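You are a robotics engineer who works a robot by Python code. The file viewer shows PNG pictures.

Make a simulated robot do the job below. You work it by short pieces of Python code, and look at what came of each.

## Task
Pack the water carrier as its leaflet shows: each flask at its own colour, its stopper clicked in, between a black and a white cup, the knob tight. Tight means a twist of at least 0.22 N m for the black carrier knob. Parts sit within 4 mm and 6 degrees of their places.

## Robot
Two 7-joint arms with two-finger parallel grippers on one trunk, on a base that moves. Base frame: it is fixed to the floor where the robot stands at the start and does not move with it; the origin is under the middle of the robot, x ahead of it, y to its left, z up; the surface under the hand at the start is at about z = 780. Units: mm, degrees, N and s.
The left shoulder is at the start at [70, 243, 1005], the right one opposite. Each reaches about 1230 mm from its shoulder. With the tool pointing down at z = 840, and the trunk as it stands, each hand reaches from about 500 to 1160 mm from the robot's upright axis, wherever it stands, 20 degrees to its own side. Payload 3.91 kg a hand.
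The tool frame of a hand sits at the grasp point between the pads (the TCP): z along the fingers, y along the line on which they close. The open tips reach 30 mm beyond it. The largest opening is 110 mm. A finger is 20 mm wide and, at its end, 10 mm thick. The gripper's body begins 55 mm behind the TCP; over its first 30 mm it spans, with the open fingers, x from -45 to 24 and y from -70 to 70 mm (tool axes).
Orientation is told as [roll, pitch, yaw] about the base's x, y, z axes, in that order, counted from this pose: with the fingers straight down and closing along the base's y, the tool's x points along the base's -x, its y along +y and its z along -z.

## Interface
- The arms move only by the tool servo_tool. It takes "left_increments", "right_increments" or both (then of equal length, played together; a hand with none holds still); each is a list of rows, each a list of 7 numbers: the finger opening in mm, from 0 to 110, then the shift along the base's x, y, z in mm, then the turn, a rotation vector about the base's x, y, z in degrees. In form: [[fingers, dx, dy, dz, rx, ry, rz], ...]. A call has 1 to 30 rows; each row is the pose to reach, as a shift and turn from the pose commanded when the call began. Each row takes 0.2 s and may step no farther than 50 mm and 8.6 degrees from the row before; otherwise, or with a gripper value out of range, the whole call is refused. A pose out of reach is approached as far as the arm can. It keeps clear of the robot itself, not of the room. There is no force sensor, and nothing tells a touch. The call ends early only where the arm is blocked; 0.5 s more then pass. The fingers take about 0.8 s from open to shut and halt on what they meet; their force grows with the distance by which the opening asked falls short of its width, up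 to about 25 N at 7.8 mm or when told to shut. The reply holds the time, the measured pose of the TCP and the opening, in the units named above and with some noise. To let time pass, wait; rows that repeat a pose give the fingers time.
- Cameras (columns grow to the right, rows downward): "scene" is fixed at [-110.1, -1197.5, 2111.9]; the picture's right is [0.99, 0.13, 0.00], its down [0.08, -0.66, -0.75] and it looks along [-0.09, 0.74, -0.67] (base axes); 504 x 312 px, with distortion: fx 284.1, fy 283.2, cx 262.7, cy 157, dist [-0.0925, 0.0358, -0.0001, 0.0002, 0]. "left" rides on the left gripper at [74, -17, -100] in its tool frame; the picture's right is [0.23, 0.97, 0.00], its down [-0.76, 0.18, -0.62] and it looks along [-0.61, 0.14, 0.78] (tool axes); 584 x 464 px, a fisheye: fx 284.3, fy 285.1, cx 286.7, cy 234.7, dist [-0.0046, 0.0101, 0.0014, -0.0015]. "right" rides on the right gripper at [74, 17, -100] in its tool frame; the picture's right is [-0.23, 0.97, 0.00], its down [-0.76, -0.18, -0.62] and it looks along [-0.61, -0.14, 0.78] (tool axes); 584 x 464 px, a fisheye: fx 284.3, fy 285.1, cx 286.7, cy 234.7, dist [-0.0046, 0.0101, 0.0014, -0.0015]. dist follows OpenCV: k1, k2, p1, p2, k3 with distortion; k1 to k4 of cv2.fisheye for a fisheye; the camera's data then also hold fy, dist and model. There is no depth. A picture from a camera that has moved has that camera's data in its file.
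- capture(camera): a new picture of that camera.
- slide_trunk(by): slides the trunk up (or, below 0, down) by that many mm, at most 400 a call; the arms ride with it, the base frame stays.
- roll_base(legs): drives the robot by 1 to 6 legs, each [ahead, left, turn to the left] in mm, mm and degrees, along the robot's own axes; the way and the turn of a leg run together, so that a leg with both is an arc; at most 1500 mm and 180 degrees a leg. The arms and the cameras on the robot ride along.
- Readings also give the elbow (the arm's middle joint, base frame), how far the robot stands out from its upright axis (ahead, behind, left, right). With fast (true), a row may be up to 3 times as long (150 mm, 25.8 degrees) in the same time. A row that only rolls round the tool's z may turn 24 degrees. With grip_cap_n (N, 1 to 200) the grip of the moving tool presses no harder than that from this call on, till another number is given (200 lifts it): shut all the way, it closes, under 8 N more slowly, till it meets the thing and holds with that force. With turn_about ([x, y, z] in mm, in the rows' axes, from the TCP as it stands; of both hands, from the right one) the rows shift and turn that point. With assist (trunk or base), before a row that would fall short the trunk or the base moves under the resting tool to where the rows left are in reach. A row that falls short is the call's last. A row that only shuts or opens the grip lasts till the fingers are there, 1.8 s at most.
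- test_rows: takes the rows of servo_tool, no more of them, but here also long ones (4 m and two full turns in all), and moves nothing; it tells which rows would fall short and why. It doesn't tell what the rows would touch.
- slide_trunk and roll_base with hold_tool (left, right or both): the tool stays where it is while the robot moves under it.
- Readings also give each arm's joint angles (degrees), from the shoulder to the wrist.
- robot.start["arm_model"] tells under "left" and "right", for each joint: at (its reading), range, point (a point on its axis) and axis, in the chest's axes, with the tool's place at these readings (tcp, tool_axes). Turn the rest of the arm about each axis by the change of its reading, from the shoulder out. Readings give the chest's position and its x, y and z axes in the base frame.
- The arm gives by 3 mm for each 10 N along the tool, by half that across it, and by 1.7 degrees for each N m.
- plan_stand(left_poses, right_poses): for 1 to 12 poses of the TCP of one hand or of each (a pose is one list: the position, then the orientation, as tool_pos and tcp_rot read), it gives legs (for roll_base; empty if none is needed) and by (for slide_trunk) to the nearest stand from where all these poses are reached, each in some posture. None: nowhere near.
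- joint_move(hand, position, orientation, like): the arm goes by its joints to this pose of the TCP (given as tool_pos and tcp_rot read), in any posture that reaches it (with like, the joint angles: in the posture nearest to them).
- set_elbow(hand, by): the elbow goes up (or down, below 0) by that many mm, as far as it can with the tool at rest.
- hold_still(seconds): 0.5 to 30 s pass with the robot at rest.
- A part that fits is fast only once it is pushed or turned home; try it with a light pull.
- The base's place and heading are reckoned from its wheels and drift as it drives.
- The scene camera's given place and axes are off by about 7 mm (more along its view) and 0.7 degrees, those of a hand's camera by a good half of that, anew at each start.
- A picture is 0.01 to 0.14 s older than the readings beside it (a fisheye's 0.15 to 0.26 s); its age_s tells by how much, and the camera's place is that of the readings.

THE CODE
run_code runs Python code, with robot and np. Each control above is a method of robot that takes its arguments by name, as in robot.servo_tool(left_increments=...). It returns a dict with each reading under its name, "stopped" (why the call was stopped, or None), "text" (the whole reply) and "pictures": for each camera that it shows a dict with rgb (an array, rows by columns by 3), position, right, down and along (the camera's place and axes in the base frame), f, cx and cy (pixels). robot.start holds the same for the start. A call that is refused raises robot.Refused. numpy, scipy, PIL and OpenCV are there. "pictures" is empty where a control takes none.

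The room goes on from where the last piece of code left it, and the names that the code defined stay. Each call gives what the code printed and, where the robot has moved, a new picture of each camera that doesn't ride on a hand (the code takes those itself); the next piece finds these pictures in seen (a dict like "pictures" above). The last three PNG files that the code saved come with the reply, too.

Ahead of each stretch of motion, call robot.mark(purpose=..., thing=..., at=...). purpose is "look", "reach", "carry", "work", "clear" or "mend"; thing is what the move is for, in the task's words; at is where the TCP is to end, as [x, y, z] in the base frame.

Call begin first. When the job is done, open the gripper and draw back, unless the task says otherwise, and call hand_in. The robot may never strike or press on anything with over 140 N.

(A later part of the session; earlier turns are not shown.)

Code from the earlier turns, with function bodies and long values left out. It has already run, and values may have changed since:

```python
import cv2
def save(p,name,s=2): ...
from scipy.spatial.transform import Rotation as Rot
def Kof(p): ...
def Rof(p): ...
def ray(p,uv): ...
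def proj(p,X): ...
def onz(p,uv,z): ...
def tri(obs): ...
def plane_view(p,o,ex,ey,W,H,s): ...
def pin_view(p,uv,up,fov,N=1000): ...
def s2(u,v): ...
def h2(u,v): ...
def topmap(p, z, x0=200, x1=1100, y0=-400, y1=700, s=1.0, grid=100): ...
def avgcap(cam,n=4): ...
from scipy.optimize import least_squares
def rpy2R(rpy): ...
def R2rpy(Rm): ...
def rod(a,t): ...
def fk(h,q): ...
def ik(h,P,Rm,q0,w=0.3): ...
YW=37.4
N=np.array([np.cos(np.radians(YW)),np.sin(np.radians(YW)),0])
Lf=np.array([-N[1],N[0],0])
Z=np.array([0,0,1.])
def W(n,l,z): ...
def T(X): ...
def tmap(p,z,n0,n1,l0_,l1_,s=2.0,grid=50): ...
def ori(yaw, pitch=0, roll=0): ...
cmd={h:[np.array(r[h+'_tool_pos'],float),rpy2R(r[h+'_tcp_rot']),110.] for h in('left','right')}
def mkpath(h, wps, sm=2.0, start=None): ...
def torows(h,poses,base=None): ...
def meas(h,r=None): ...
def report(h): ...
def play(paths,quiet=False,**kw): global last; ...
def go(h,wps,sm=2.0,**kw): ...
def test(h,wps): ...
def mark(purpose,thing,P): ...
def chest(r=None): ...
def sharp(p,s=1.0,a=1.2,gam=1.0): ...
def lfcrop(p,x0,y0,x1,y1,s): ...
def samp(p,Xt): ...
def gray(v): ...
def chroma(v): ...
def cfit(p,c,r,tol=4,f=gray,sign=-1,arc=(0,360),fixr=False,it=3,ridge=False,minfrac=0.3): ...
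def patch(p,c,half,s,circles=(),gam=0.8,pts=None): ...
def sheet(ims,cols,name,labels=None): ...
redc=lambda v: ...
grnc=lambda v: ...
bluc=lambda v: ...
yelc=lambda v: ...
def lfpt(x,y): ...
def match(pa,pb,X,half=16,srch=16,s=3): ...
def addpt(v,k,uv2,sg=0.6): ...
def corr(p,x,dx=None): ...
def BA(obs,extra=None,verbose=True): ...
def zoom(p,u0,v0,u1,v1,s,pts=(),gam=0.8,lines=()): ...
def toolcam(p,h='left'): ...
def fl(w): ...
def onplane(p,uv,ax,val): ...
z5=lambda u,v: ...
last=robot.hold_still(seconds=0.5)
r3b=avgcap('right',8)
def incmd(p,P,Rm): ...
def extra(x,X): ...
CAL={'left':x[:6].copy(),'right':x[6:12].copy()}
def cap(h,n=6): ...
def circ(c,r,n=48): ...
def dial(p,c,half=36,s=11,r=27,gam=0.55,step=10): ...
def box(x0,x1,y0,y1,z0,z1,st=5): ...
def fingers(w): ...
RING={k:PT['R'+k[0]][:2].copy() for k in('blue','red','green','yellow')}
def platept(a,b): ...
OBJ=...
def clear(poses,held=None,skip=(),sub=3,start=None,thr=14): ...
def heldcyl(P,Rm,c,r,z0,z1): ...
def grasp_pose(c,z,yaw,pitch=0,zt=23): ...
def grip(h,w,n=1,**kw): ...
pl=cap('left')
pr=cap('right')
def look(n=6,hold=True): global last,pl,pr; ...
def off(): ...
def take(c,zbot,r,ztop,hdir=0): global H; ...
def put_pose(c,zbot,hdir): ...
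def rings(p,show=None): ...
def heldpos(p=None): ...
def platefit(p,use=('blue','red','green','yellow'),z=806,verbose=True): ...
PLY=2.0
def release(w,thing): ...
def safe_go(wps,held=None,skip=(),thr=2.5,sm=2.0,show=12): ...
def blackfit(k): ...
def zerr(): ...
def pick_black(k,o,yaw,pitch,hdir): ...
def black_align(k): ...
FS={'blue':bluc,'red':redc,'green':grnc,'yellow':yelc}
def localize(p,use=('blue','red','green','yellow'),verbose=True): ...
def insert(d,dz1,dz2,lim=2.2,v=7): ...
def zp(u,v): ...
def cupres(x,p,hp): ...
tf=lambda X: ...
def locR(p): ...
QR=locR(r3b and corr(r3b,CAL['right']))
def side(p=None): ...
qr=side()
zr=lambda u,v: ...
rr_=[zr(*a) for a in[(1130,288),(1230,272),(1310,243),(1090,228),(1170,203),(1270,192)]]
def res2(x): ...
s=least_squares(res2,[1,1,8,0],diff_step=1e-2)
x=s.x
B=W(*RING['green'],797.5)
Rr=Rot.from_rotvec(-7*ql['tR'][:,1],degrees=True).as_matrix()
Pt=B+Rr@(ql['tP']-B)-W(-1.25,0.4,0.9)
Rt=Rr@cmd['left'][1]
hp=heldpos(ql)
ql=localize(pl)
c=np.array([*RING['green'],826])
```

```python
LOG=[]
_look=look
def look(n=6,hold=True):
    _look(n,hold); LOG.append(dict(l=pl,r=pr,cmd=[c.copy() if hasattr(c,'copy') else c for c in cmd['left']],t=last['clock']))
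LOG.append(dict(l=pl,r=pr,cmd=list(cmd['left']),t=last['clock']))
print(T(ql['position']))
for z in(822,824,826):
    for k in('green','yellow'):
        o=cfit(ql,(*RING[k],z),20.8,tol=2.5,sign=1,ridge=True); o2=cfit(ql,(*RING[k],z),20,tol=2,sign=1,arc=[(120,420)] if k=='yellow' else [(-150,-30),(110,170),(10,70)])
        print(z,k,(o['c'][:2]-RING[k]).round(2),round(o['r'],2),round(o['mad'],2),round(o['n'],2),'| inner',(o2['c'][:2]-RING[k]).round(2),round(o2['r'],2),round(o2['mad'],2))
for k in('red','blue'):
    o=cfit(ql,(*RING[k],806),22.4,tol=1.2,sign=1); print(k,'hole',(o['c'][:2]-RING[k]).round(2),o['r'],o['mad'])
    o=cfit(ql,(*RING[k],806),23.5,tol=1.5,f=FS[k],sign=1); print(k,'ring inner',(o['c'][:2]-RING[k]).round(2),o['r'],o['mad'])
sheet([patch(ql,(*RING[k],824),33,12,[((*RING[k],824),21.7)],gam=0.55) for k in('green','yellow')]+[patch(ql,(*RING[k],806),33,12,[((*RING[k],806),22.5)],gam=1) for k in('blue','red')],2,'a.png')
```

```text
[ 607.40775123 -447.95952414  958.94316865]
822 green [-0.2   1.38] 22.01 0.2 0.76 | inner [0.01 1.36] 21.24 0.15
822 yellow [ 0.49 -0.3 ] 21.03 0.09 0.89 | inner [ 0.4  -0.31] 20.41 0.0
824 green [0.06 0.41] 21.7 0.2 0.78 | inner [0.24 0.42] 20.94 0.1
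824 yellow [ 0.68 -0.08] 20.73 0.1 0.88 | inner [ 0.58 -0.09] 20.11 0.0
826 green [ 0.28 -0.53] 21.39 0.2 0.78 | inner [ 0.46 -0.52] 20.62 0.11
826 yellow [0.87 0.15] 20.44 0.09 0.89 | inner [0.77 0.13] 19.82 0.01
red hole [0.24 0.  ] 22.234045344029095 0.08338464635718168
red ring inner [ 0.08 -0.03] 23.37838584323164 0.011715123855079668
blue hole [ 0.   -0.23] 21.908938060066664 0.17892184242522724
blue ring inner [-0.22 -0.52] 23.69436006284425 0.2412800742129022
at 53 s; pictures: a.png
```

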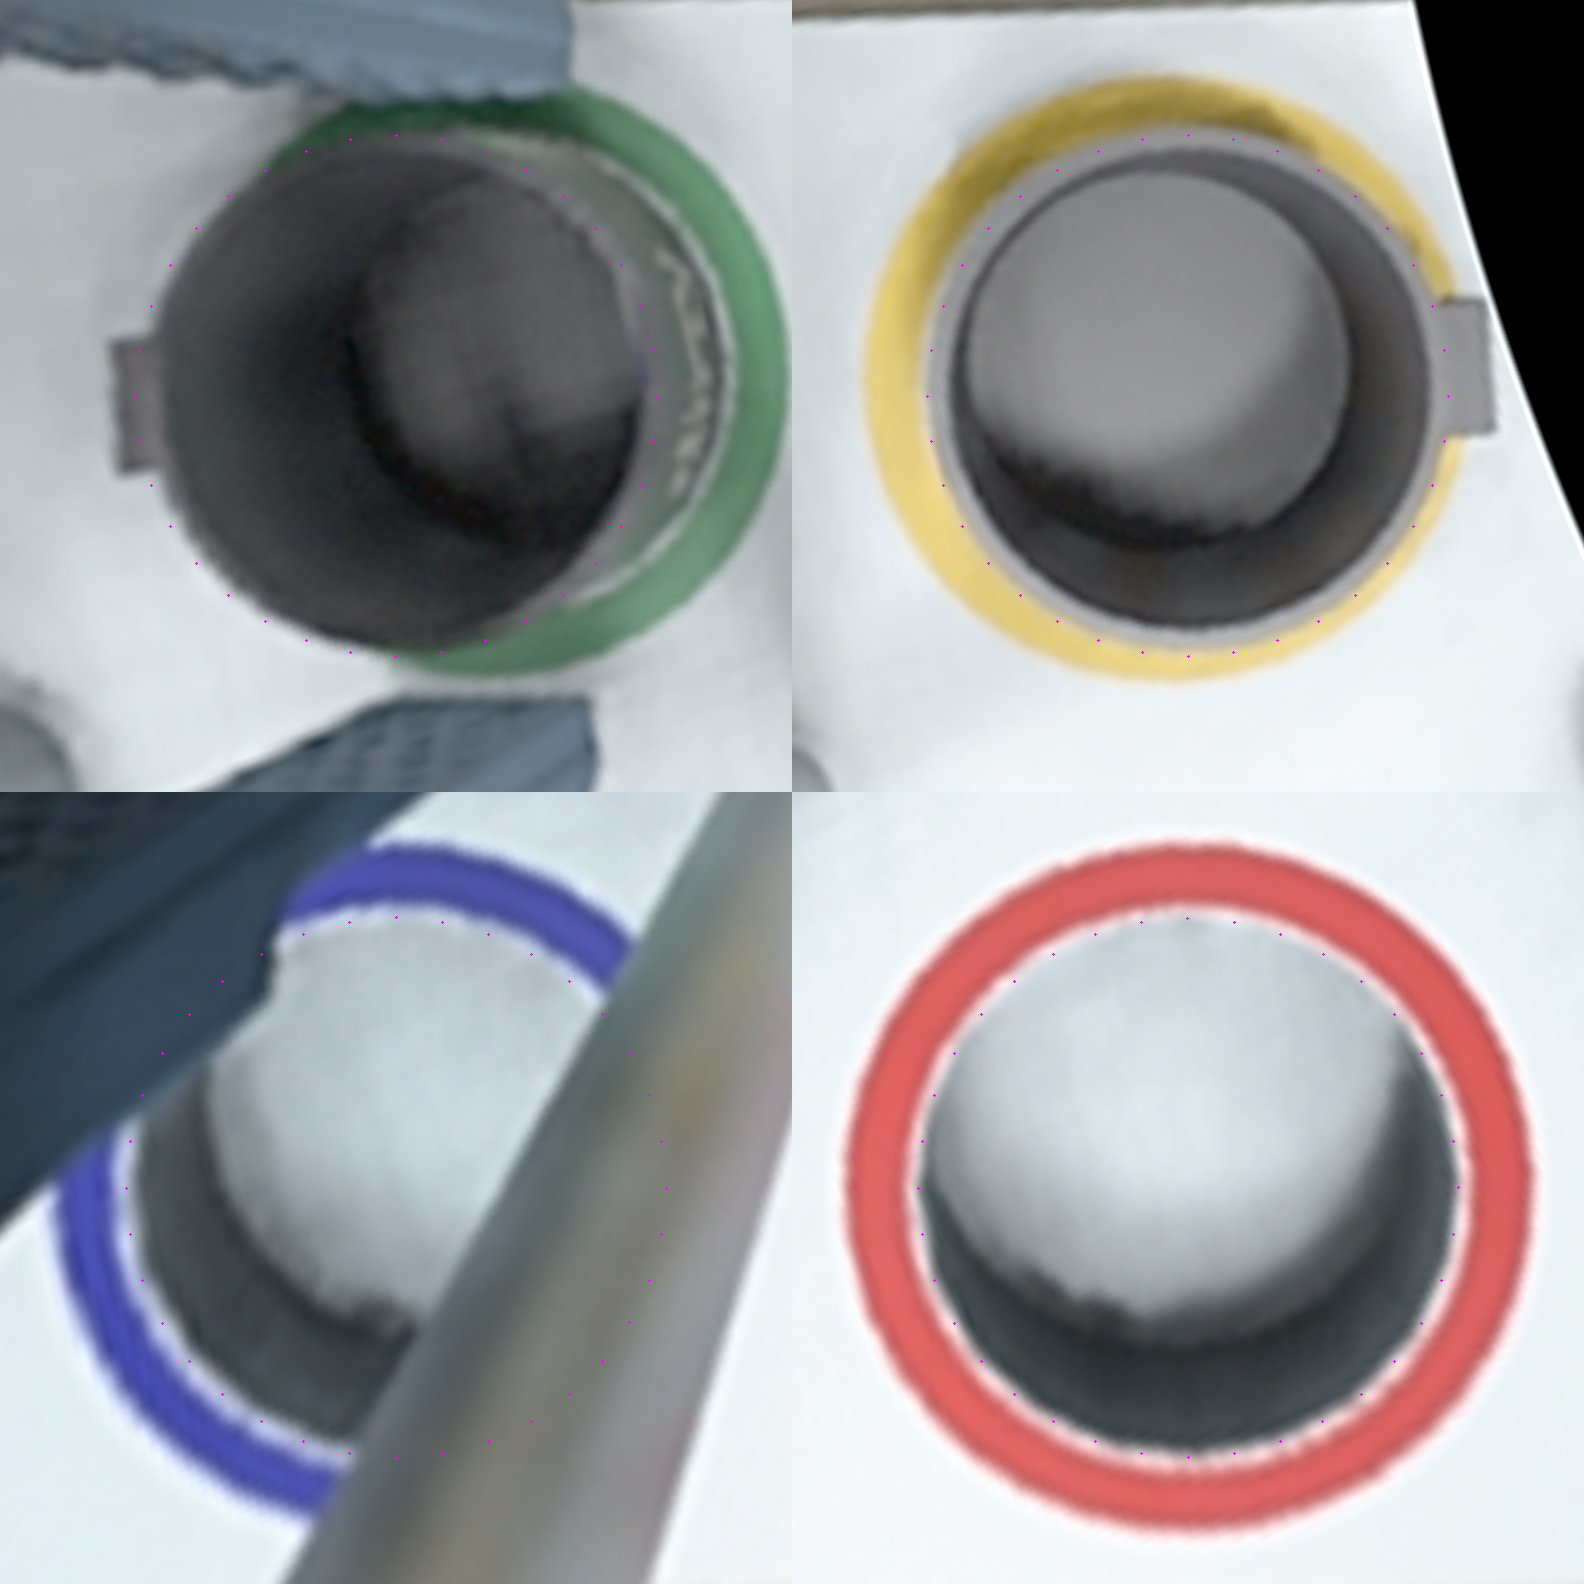

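```python
OBJ['kg']=[*RING['green'],21.7,825]; OBJ['ky'][3]=825
Pg,Rg=grasp_pose(OBJ['k3'],816.5,-1.5,-26); P0=cmd['left'][0]
mark('reach','black cup',Pg)
safe_go([(P0+W(0,0,30),None,None,25),(P0+W(0,25,125),None,None),(W(560,-180,1000),ori(45,-15),53),(W(490,70,950),Rg,None),(Pg+W(0,0,70),Rg,None),(Pg+30*Z,Rg,None,25)])
look()
o=blackfit('k3'); sheet([dial(pl,o['c'])],1,'a.png'); save(pl,'l.png')
```

```text
20 rows {('fing', 'kg'): (2.6, 0)}
left T [473.   99.6 867. ] err [-0.6 -0.2 -0.2] rot err [ 0.09 -0.2   0.26] grip 52.8 q [89, 68, -106, 108, 105, -90, 52] elbow [ 250.  477. 1186.] t 57.8
true-cmd [ 0.35 -1.92  0.95] [ 0.15 -0.23  0.21] grip 52.8
k3 [464.78  99.47 823.5 ] 20.82 0.09
at 58 s; pictures: scene, a.png, l.png
```

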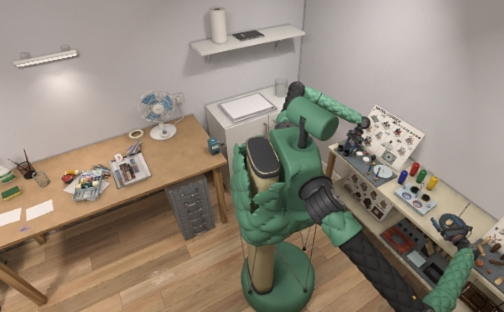

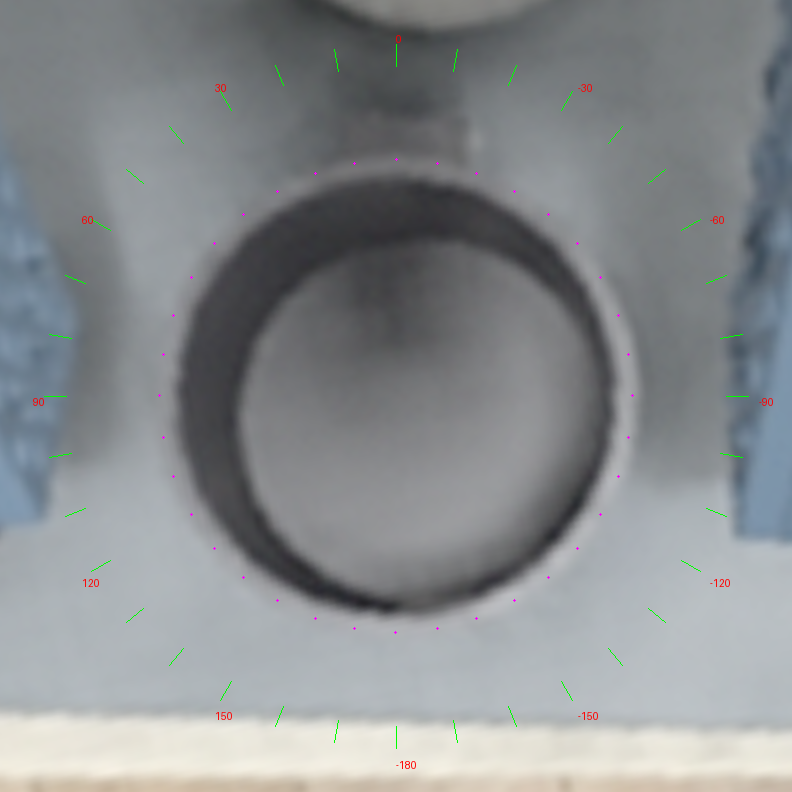

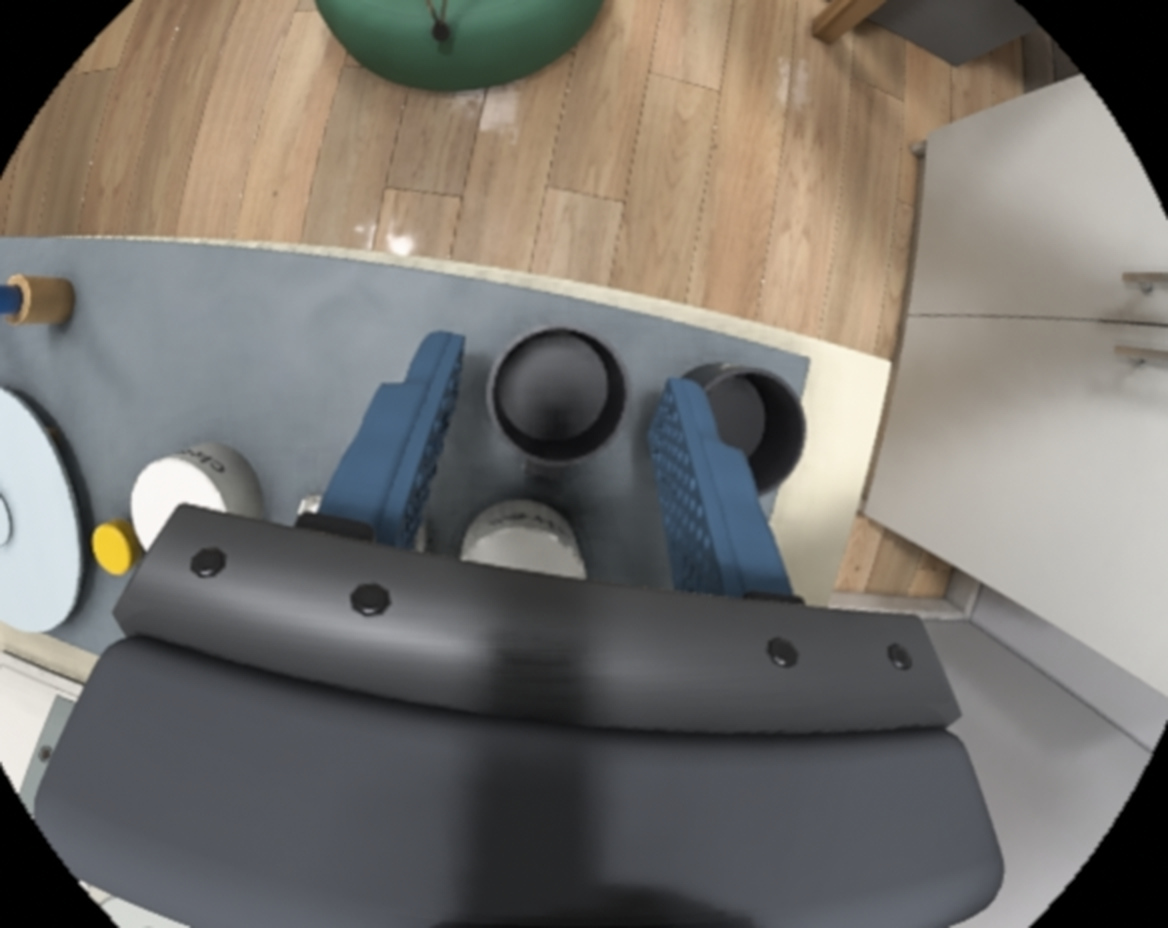

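```python
def pick_black(k,o,yaw,pitch,hdir,zg=818):
    OBJ[k][:2]=o['c'][:2]
    Pg,Rg=grasp_pose(OBJ[k],zg,yaw,pitch,zt=22); d=off(); d[2]=0
    go('left',[(Pg-d+0.5*Rg[:,1],Rg,None,14)],1.0)
    if zerr()>2.5: raise RuntimeError('blocked')
    look(2,False); o=cfit(pl,(*OBJ[k][:2],823.5),20.8,tol=3,sign=1,ridge=True,arc=[(-55,55),(120,240)])
    if o['mad']>0.4 or np.linalg.norm(o['c'][:2]-OBJ[k][:2])>4: save(pl,'l.png'); raise RuntimeError('moved')
    grip('left',0); look()
    o=cfit(pl,(*OBJ[k][:2],823.5),20.8,tol=3,sign=1,ridge=True,arc=[(-55,55),(120,240)]); print(o['c'],o['r'],o['mad'])
    f=cfit(pl,(*o['c'][:2],792),19.8,tol=2.5,sign=-1); print('floor',f['c']-o['c'],f['r'],f['mad'])
    take(o['c'],789.5,21.7,823.5,hdir); H['R']=cmd['left'][1].T@Rot.from_euler('z',YW+hdir,degrees=True).as_matrix(); del OBJ[k]
    return o
o=pick_black('k3',o,-1.5,-26,-1.5); dial(pl,o['c']).save('b.png')
Pp,Rp=put_pose(RING['red'],813,PLY-90); P0=cmd['left'][0]
wps=[(P0+W(0,0,45),None,None,25),(P0+W(30,-30,150),None,None),(W(510,-250,1005),ori(-50,-26),None),(Pp+W(0,0,150),Rp,None),(Pp+W(0,0,30),Rp,None),(Pp,Rp,None,15)]
test('left',wps+[(Pp-22*Z,Rp,None)])
print(clear(mkpath('left',wps+[(Pp-22*Z,Rp,None)]),H['cyl'],thr=30))
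```

```text
left T [474.3 101.5 837.6] err [ 0.2 -0.1 -0.2] rot err [0.  0.1 0.3] grip 52.8 q [87, 67, -106, 106, 104, -87, 51] elbow [ 254.  476. 1177.] t 59.2
true-cmd [ 1.15 -1.27 -0.77] [ 0.11 -0.22  0.33] grip 52.8
grip 42.6
true-cmd [ 0.79 -0.76  0.75] [ 0.25  0.08 -0.07] grip 42.6
[464.76388733 100.71274505 823.5       ] 20.80585550443243 0.009141138701679097
floor [  0.05382162   0.33107258 -31.5       ] 19.404422949640875 0.10299969141875565
in hand [-12.48  -0.65  48.47]
every row is in reach
{('fing', 'k4'): (7.2, 0), ('fing', 'w3'): (28.9, 0), ('fing', 'mat'): (20.7, 22), ('held', 'k4'): (17.8, 0), ('held', 'w3'): (18.7, 2), ('held', 'stud'): (26.9, 17), ('held', 'post'): (25.7, 22), ('fing', 'stud'): (23.6, 22), ('fing', 'post'): (20.1, 22), ('fing', 'ky'): (18.1, 22), ('fing', 'plate'): (2.7, 22), ('fing', 'sockR'): (24.2, 22)}
at 61 s; pictures: scene, b.png
```

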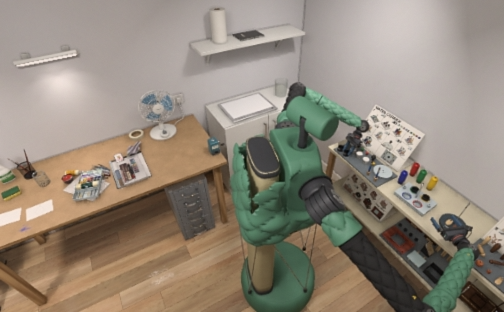

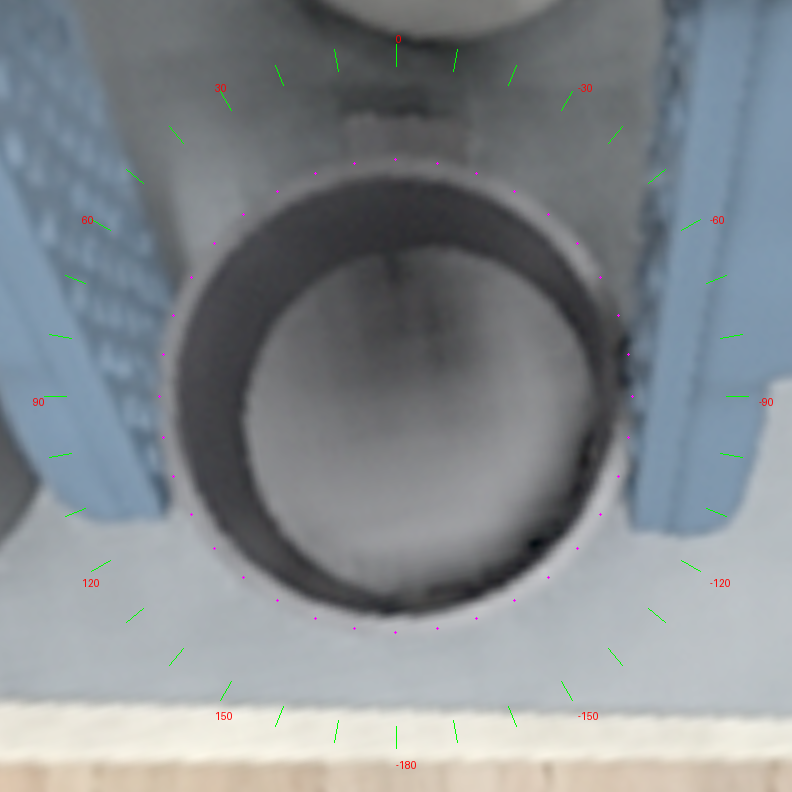

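```python
mark('carry','black cup',Pp-22*Z)
safe_go(wps,H['cyl']); look()
def black_align(k):
    global ql
    ql=localize(pl); hp=heldpos(ql); d=RING[k]-hp[:2]; print('d',d.round(2),'z',hp[2].round(1))
    sheet([patch(ql,(*RING[k],806),40,10,[((*RING[k],806),28.5),(hp+[0,0,34],21.7),(hp,19.7)],gam=0.6),zoom(side(),230,70,380,210,6,circ(hp-[0,0,2],21.7)+circ(hp+[0,0,34],21.7))],2,'a.png')
    return d,hp
d,hp=black_align('red')
```

```text
23 rows {('fing', 'k4'): (7.2, 0)}
left T [ 517.9 -475.1  863.2] err [0.2 0.1 1.2] rot err [ 0.3  -0.08  0.06] grip 42.6 q [91, 2, -111, 71, 95, -96, -5] elbow [ 412.  -85. 1203.] t 66.6
true-cmd [-0.07 -1.53 -0.81] [ 0.16 -0.03  0.11] grip 42.6
 localize [0.8  0.47 1.24] [ 0.25  0.3  -0.08] dr 0.11 n 177 mad 0.09 tool-cmd [ 0.05 -0.53  0.26]
d [0.19 0.18] z 813.3
at 67 s; pictures: scene, a.png
```

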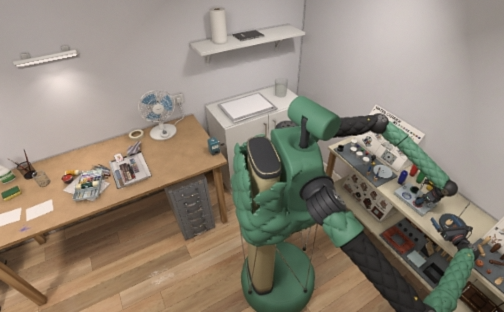

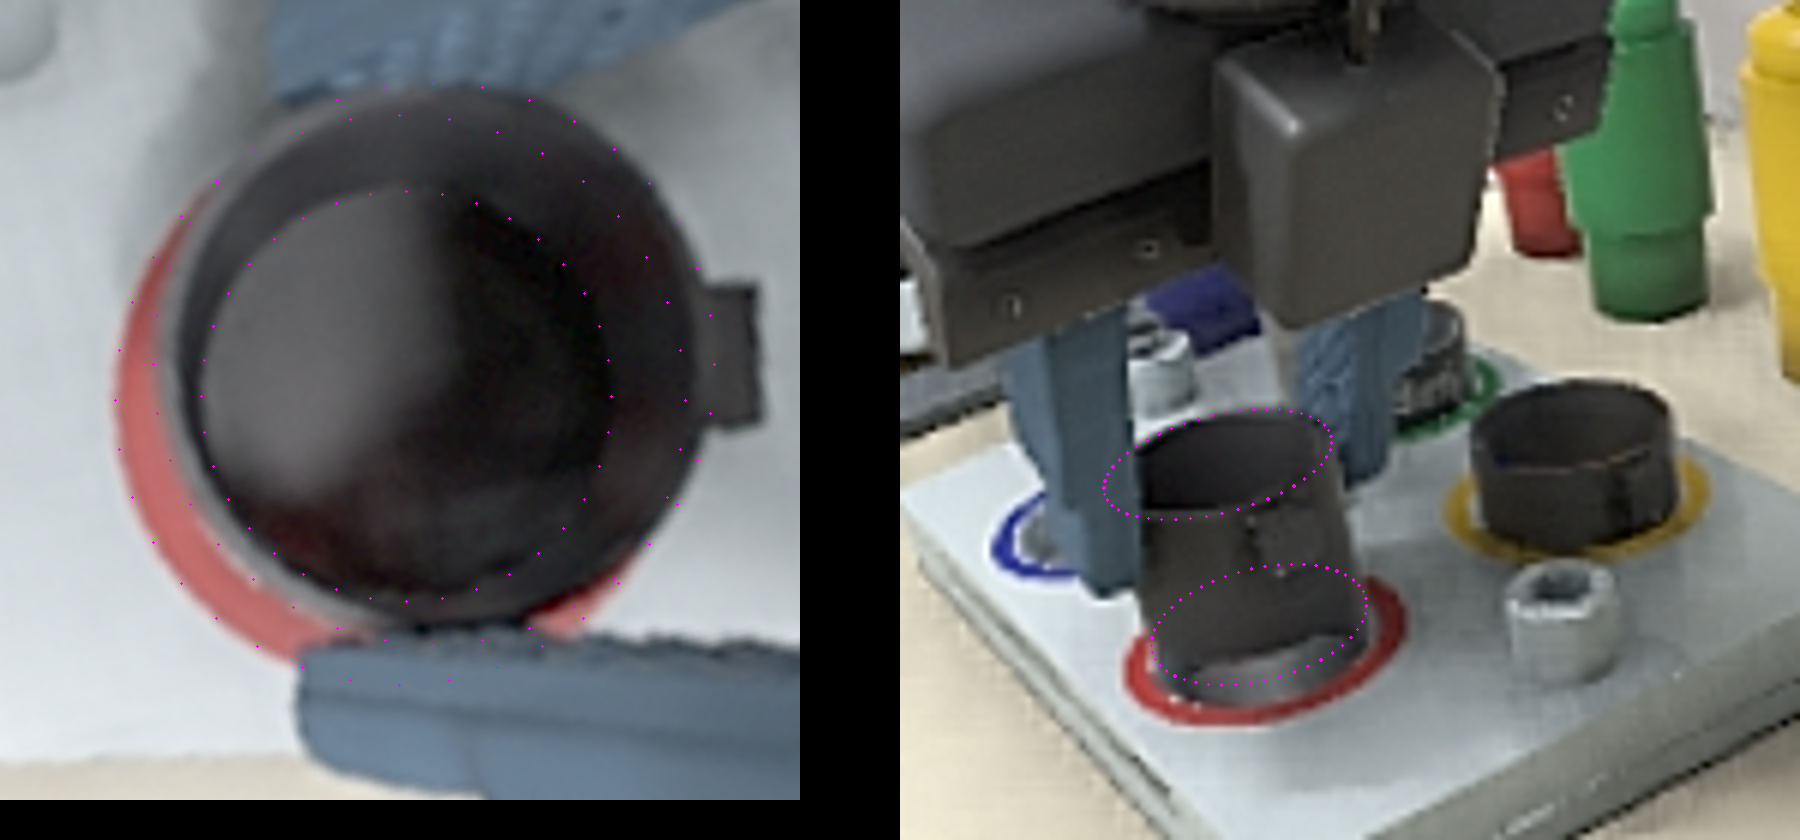

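```python
insert(d,hp[2]-802,hp[2]-791,v=6)
look(); ql=localize(pl); hp=heldpos(ql); print(hp.round(2),RING['red'])
sheet([patch(ql,(*RING['red'],806),40,10,[((*RING['red'],806),28.5),(hp+[0,0,34],21.7),(hp,19.7)],gam=0.6),zoom(side(),230,70,380,210,6,circ([*RING['red'],825],21.7))],2,'a.png')
```

```text
left T [ 517.8 -474.3  850.5] err [-0.1  0.8 -0.2] rot err [0.3  0.1  0.04] grip 42.6 q [90, 2, -111, 70, 95, -96, -5] elbow [ 412.  -91. 1194.] t 68.1
left T [ 517.6 -476.9  840.7] err [-0.3 -1.8  1. ] rot err [ 0.09  0.18 -0.11] grip 42.5 q [90, 2, -111, 70, 94, -96, -6] elbow [ 408.  -91. 1186.] t 69.2
true-cmd [ 0.62 -2.7   1.31] [-0.23 -0.08 -0.01] grip 42.4
 localize [-0.89 -0.14  0.06] [0.24 0.01 0.03] dr 0.16 n 184 mad 0.09 tool-cmd [-0.28 -2.31  1.27]
[ 516.65 -467.36  791.93] [ 516.68128725 -465.23389359]
at 70 s; pictures: scene, a.png
```

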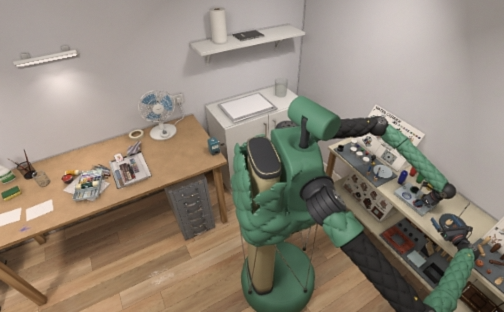

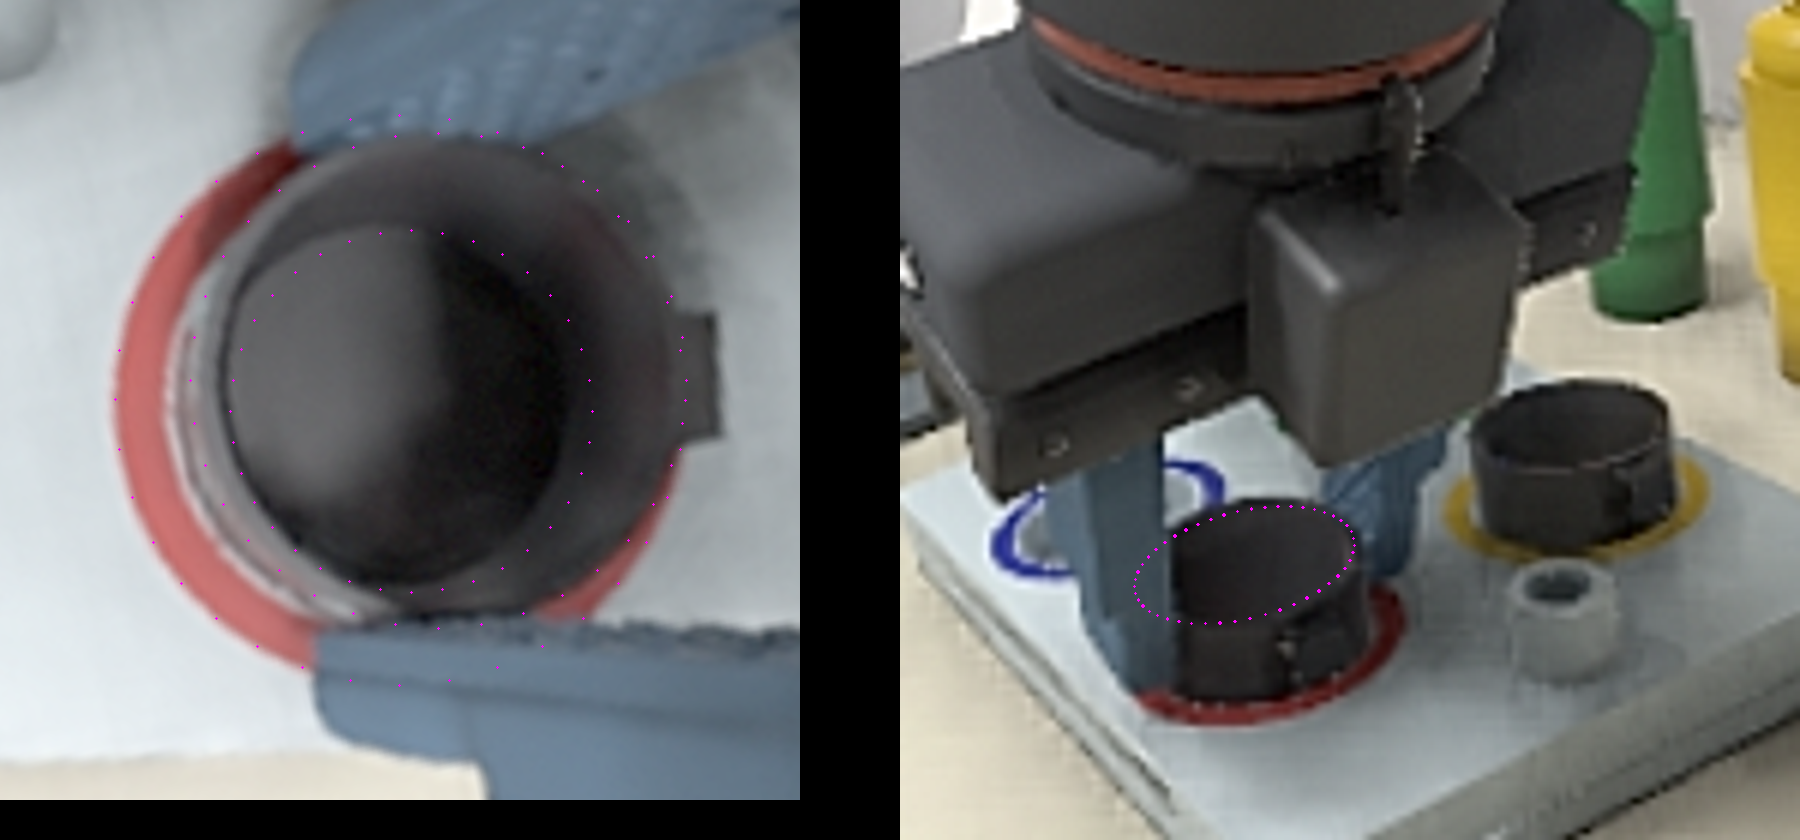

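```python
release(53,'black cup')
OBJ['kr']=[*RING['red'],21.7,825]
Pg,Rg=grasp_pose(OBJ['k4'],818,-1.5,-26,zt=22); P0=cmd['left'][0]
mark('reach','black cup',Pg)
safe_go([(P0+W(0,0,30),None,None,25),(P0+W(-5,0,145),None,None),(W(505,-250,1005),ori(-50,-26),None),(W(485,120,960),Rg,None),(Pg+W(0,0,70),Rg,None),(Pg+30*Z,Rg,None,25)],thr=2)
look()
o=blackfit('k4'); sheet([dial(pl,o['c']),zoom(side(),230,70,380,210,6,circ([*RING['red'],825],21.7)+circ([*RING['green'],825],21.7)+circ([*RING['yellow'],825],21.7))],2,'a.png'); save(pl,'l.png')
```

```text
grip 52.4
22 rows {('fing', 'kr'): (4.0, 0), ('fing', 'plate'): (4.5, 0)}
left T [474.1 162.8 868. ] err [-0.6  0.6  0.2] rot err [ 0.27 -0.11 -0.33] grip 52.4 q [97, 72, -117, 107, 105, -88, 45] elbow [ 219.  501. 1212.] t 75.8
true-cmd [-0.81  0.58  1.85] [ 0.31 -0.14 -0.17] grip 52.4
k4 [465.43 163.93 823.5 ] 20.82 0.02
at 76 s; pictures: scene, a.png, l.png
```

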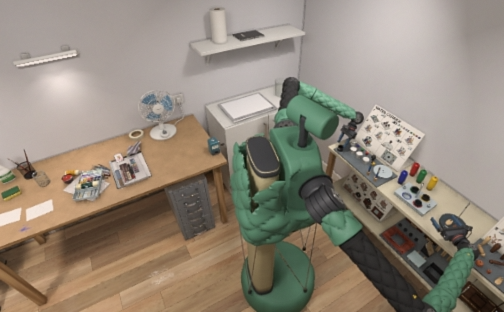

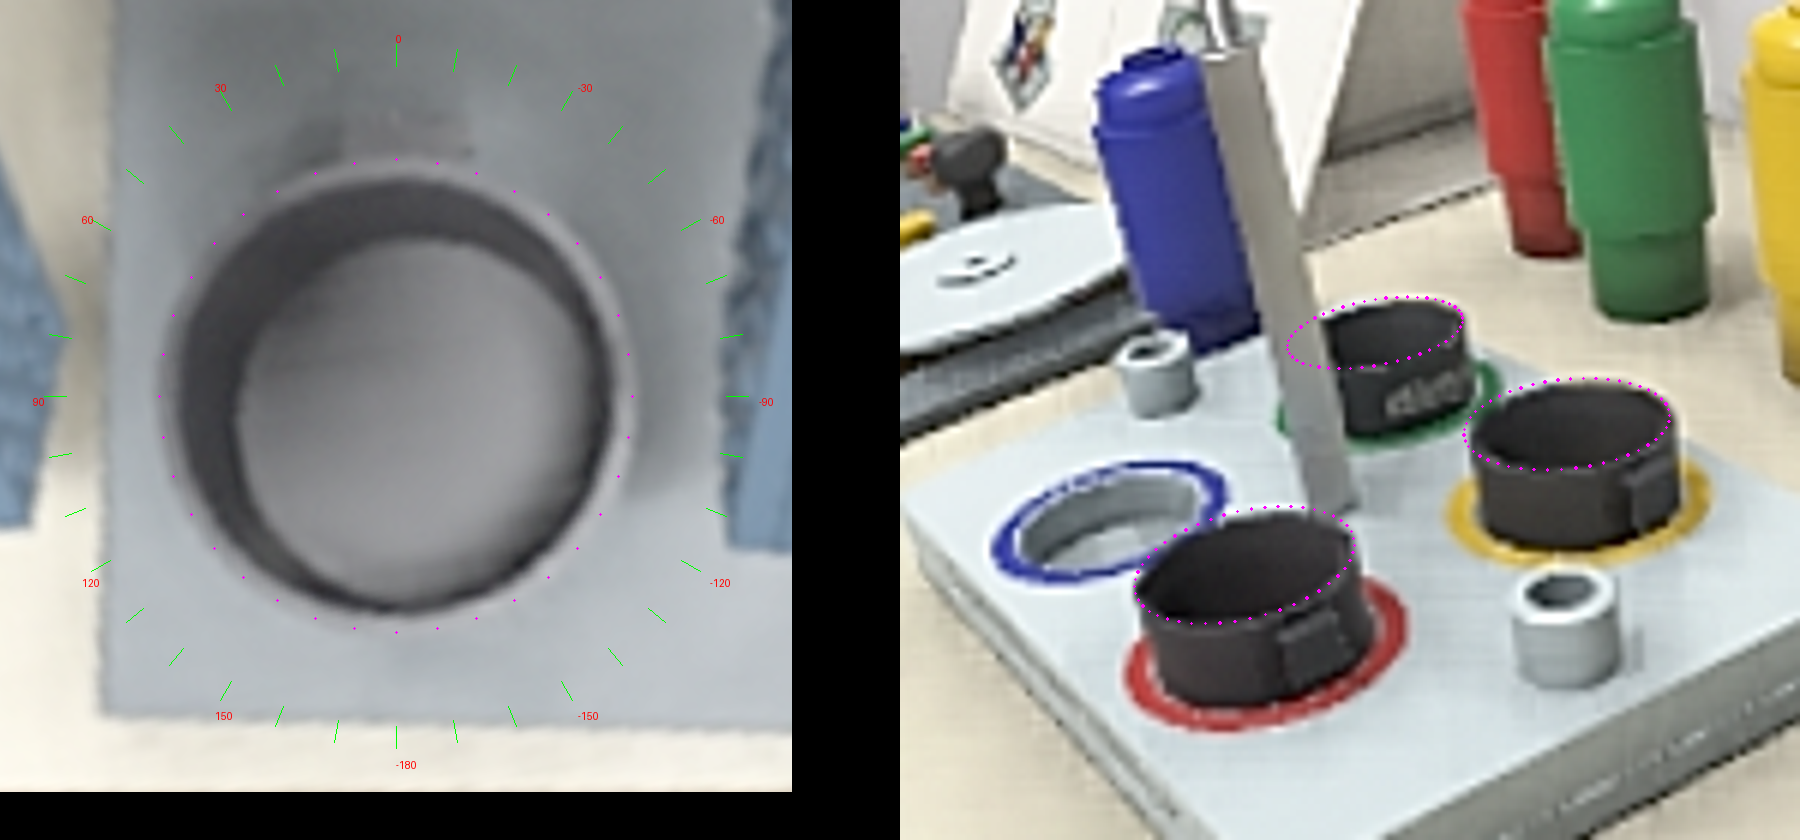

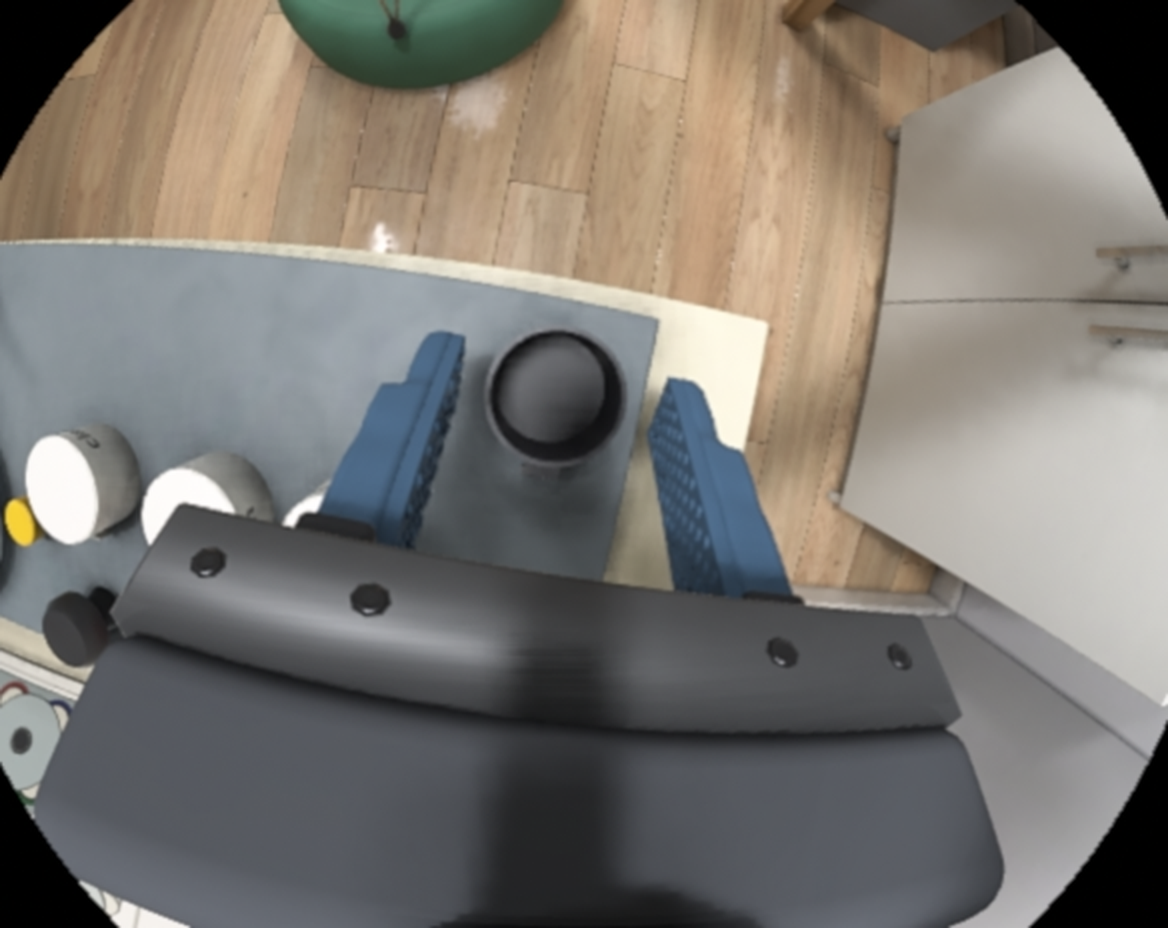

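```python
o=pick_black('k4',o,-12,-24,-2.0); dial(pl,o['c']).save('b.png')
Pp,Rp=put_pose(RING['blue'],813,PLY+90); P0=cmd['left'][0]
wps=[(P0+W(0,0,45),None,None,25),(P0+W(20,-30,150),None,None),(W(510,-180,1005),ori(45,-24),None),(Pp+W(0,0,130),Rp,None),(Pp+W(0,0,30),Rp,None),(Pp,Rp,None,15)]
test('left',wps+[(Pp-22*Z,Rp,None)])
print(clear(mkpath('left',wps+[(Pp-22*Z,Rp,None)]),H['cyl'],thr=25))
```

```text
left T [475.2 164.1 838. ] err [ 0.1  2.2 -0.1] rot err [-0.27  0.06  0.02] grip 52.4 q [95, 70, -117, 107, 100, -87, 37] elbow [ 231.  493. 1207.] t 77.3
true-cmd [ 1.14 -0.29  0.54] [-0.15 -0.04 -0.03] grip 52.4
grip 43.3
true-cmd [ 1.36 -0.    1.22] [0.01 0.05 0.04] grip 43.3
[466.52549968 163.48264428 823.5       ] 20.707852203377836 0.025193603145748256
floor [  0.01386443   0.07294504 -31.5       ] 19.401701067188203 0.06820959901947354
in hand [-11.16  -0.58  49.58]
every row is in reach
{('fing', 'mat'): (20.7, 0), ('fing', 'stud'): (20.5, 18), ('fing', 'post'): (17.0, 18), ('body', 'fb'): (12.8, 22), ('fing', 'kg'): (16.1, 22), ('fing', 'plate'): (3.4, 22), ('body', 'stud'): (16.9, 22)}
at 79 s; pictures: scene, b.png
```

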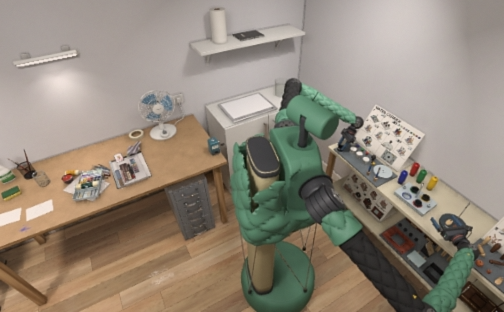

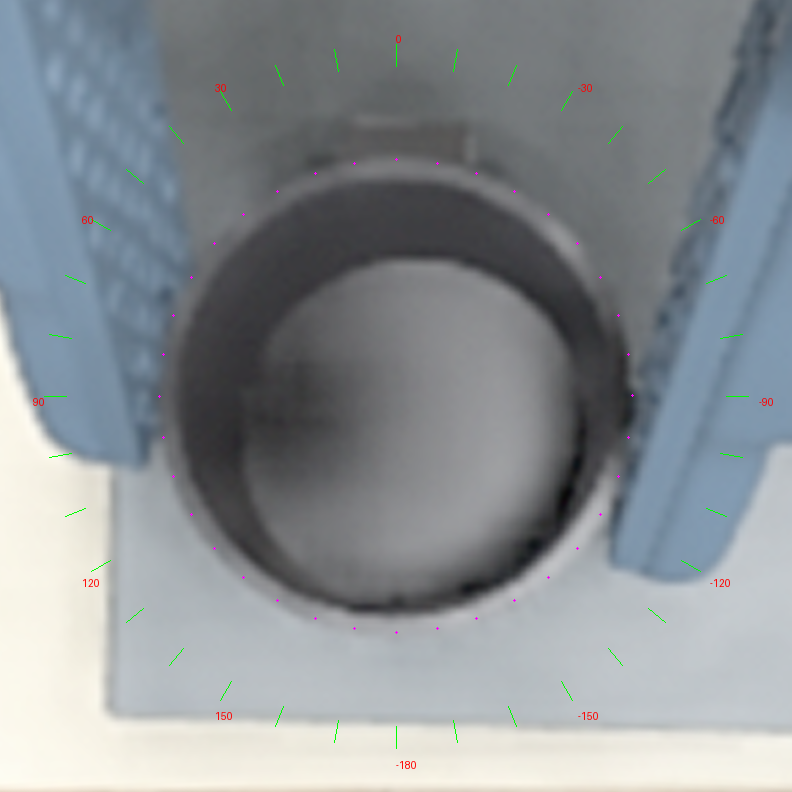

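```python
mark('carry','black cup',Pp-22*Z)
safe_go(wps,H['cyl']); look()
d,hp=black_align('blue'); save(pl,'l.png')
```

```text
22 rows {}
left T [ 514.2 -378.2  861.9] err [-0.6 -0.7 -0.9] rot err [ 0.11  0.08 -0.04] grip 43.3 q [99, 27, -120, 98, 104, -41, 159] elbow [ 426.  146. 1263.] t 84.4
true-cmd [ 0.11 -0.23  0.97] [ 0.24  0.13 -0.16] grip 43.3
 localize [-1.6   0.07 -0.65] [0.05 0.02 0.01] dr 0.17 n 167 mad 0.09 tool-cmd [-1.54 -0.06  0.35]
d [ 1.7  -0.19] z 813.3
at 85 s; pictures: scene, a.png, l.png
```

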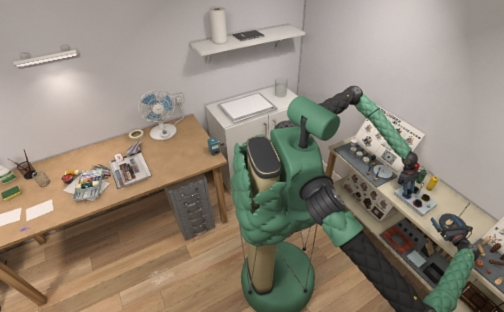

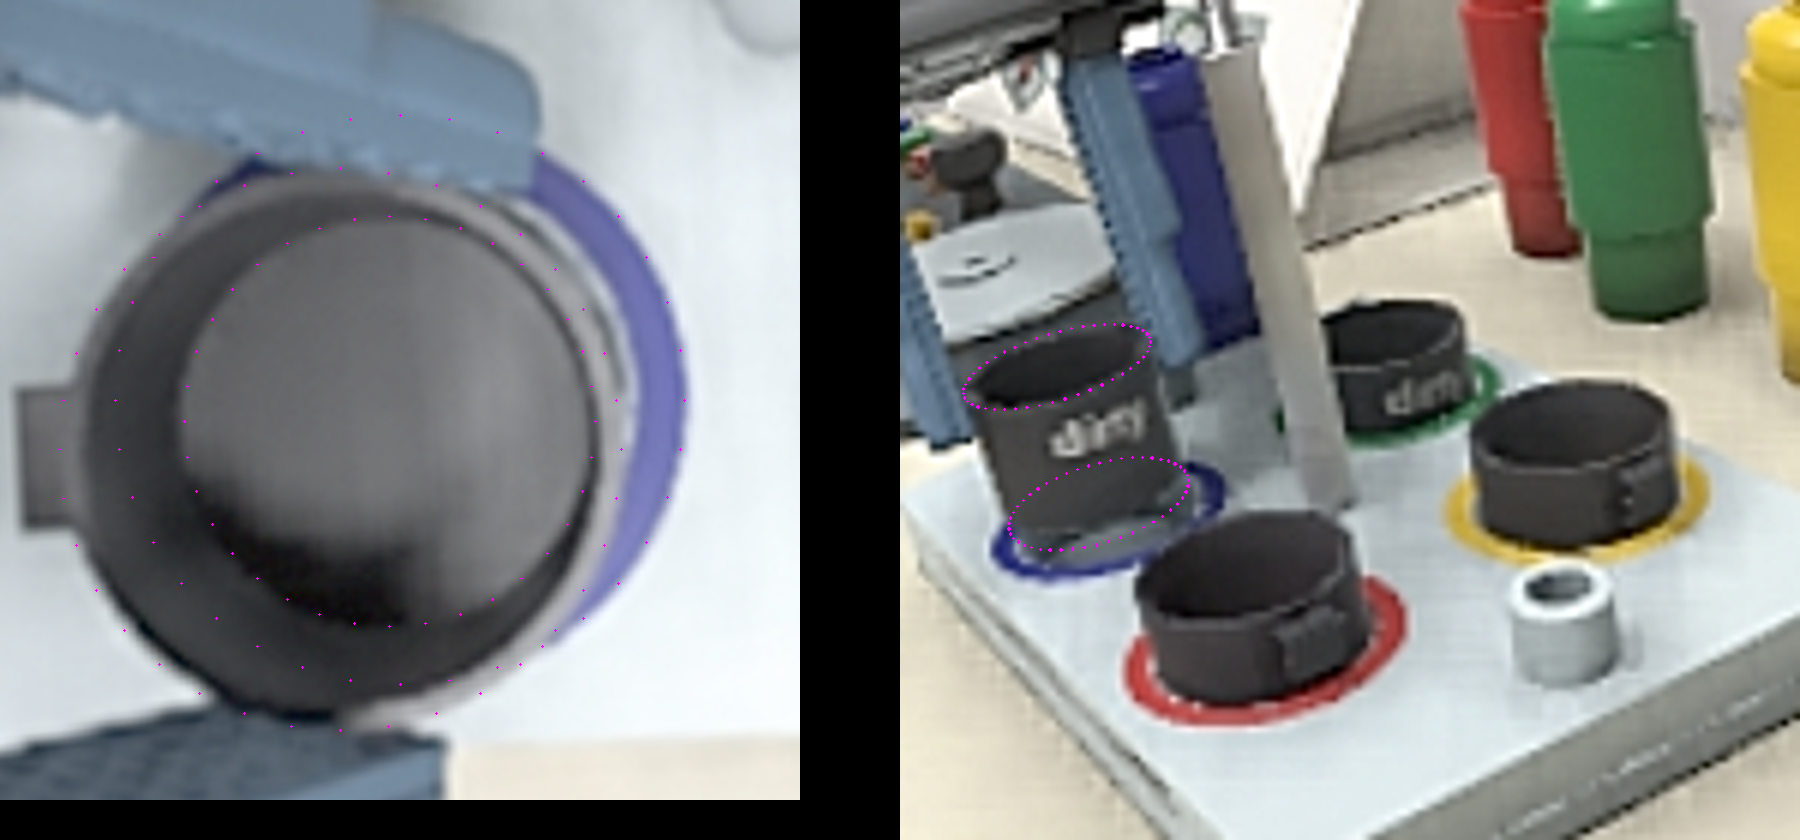

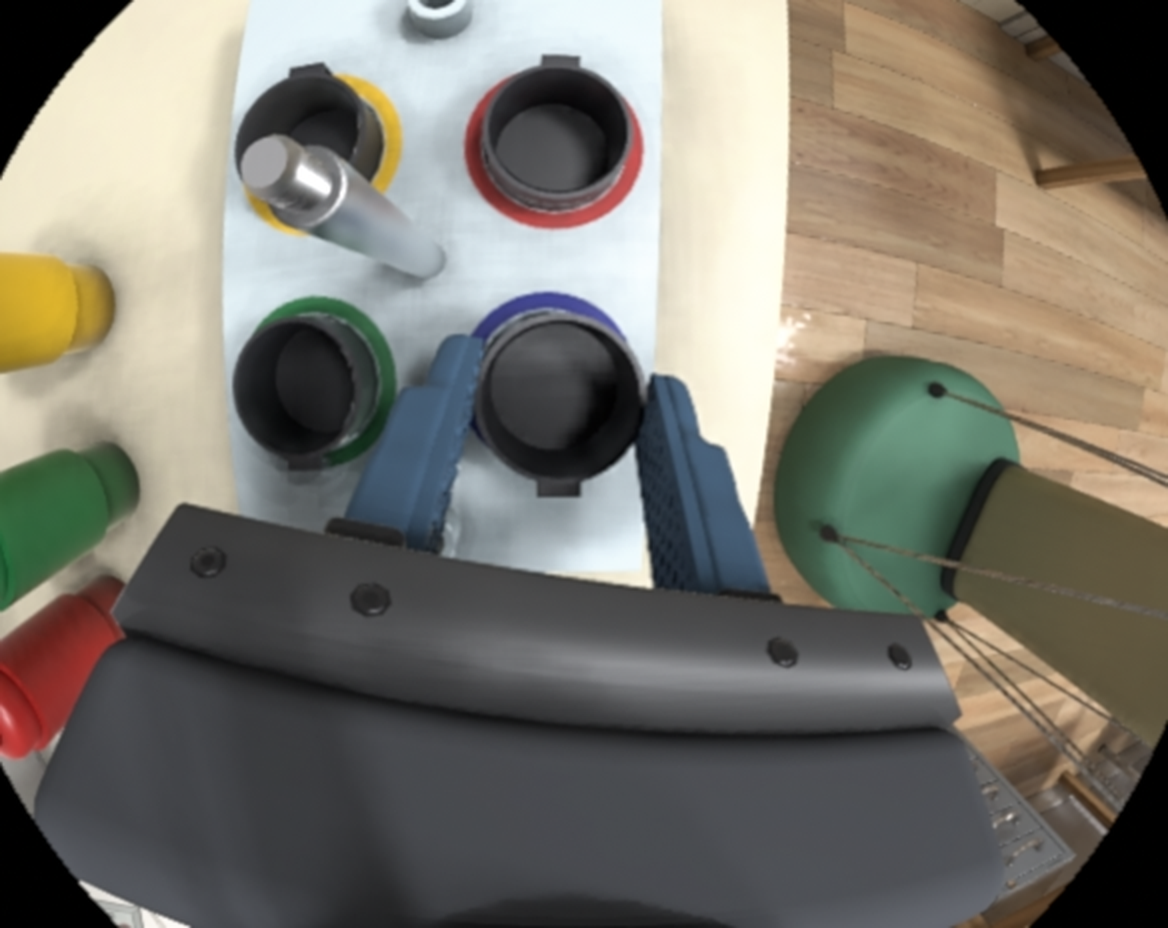

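```python
def insert(d,dz1,dz2,lim=2.2,v=6,pre=2):
    P=cmd['left'][0]+W(d[0],d[1],0)
    go('left',[(P-pre*Z,None,None,3),(P-dz1*Z,None,None,v)],0.6)
    if zerr()>lim: raise RuntimeError('caught on the edge')
    go('left',[(P-dz2*Z,None,None,v)],0.8)
insert(d,hp[2]-802,hp[2]-791.5)
look(); ql=localize(pl); hp=heldpos(ql); print(hp.round(2),RING['blue'])
sheet([patch(ql,(*RING['blue'],806),40,10,[((*RING['blue'],806),28.5),(hp+[0,0,34],21.7),(hp,19.7)],gam=0.6),zoom(side(),230,70,380,210,6,circ([*RING['blue'],825],21.7))],2,'a.png')
```

```text
left T [ 516.5 -377.3  851.4] err [ 0.1  0.4 -0.1] rot err [ 0.11  0.08 -0.14] grip 43.3 q [98, 27, -120, 97, 103, -40, 159] elbow [ 428.  141. 1258.] t 85.9
left T [ 516.1 -377.2  841.1] err [-0.4  0.5  0.1] rot err [ 0.11  0.08 -0.14] grip 43.3 q [97, 26, -120, 97, 103, -40, 159] elbow [ 428.  143. 1246.] t 86.7
true-cmd [-0.08  0.05  1.78] [ 0.26  0.09 -0.17] grip 43.3
 localize [-1.4  -0.06 -0.66] [ 0.01 -0.03 -0.02] dr 0.18 n 170 mad 0.06 tool-cmd [-1.42  0.02  1.12]
[ 514.16 -387.41  792.27] [ 513.96610641 -387.48128725]
at 87 s; pictures: scene, a.png
```

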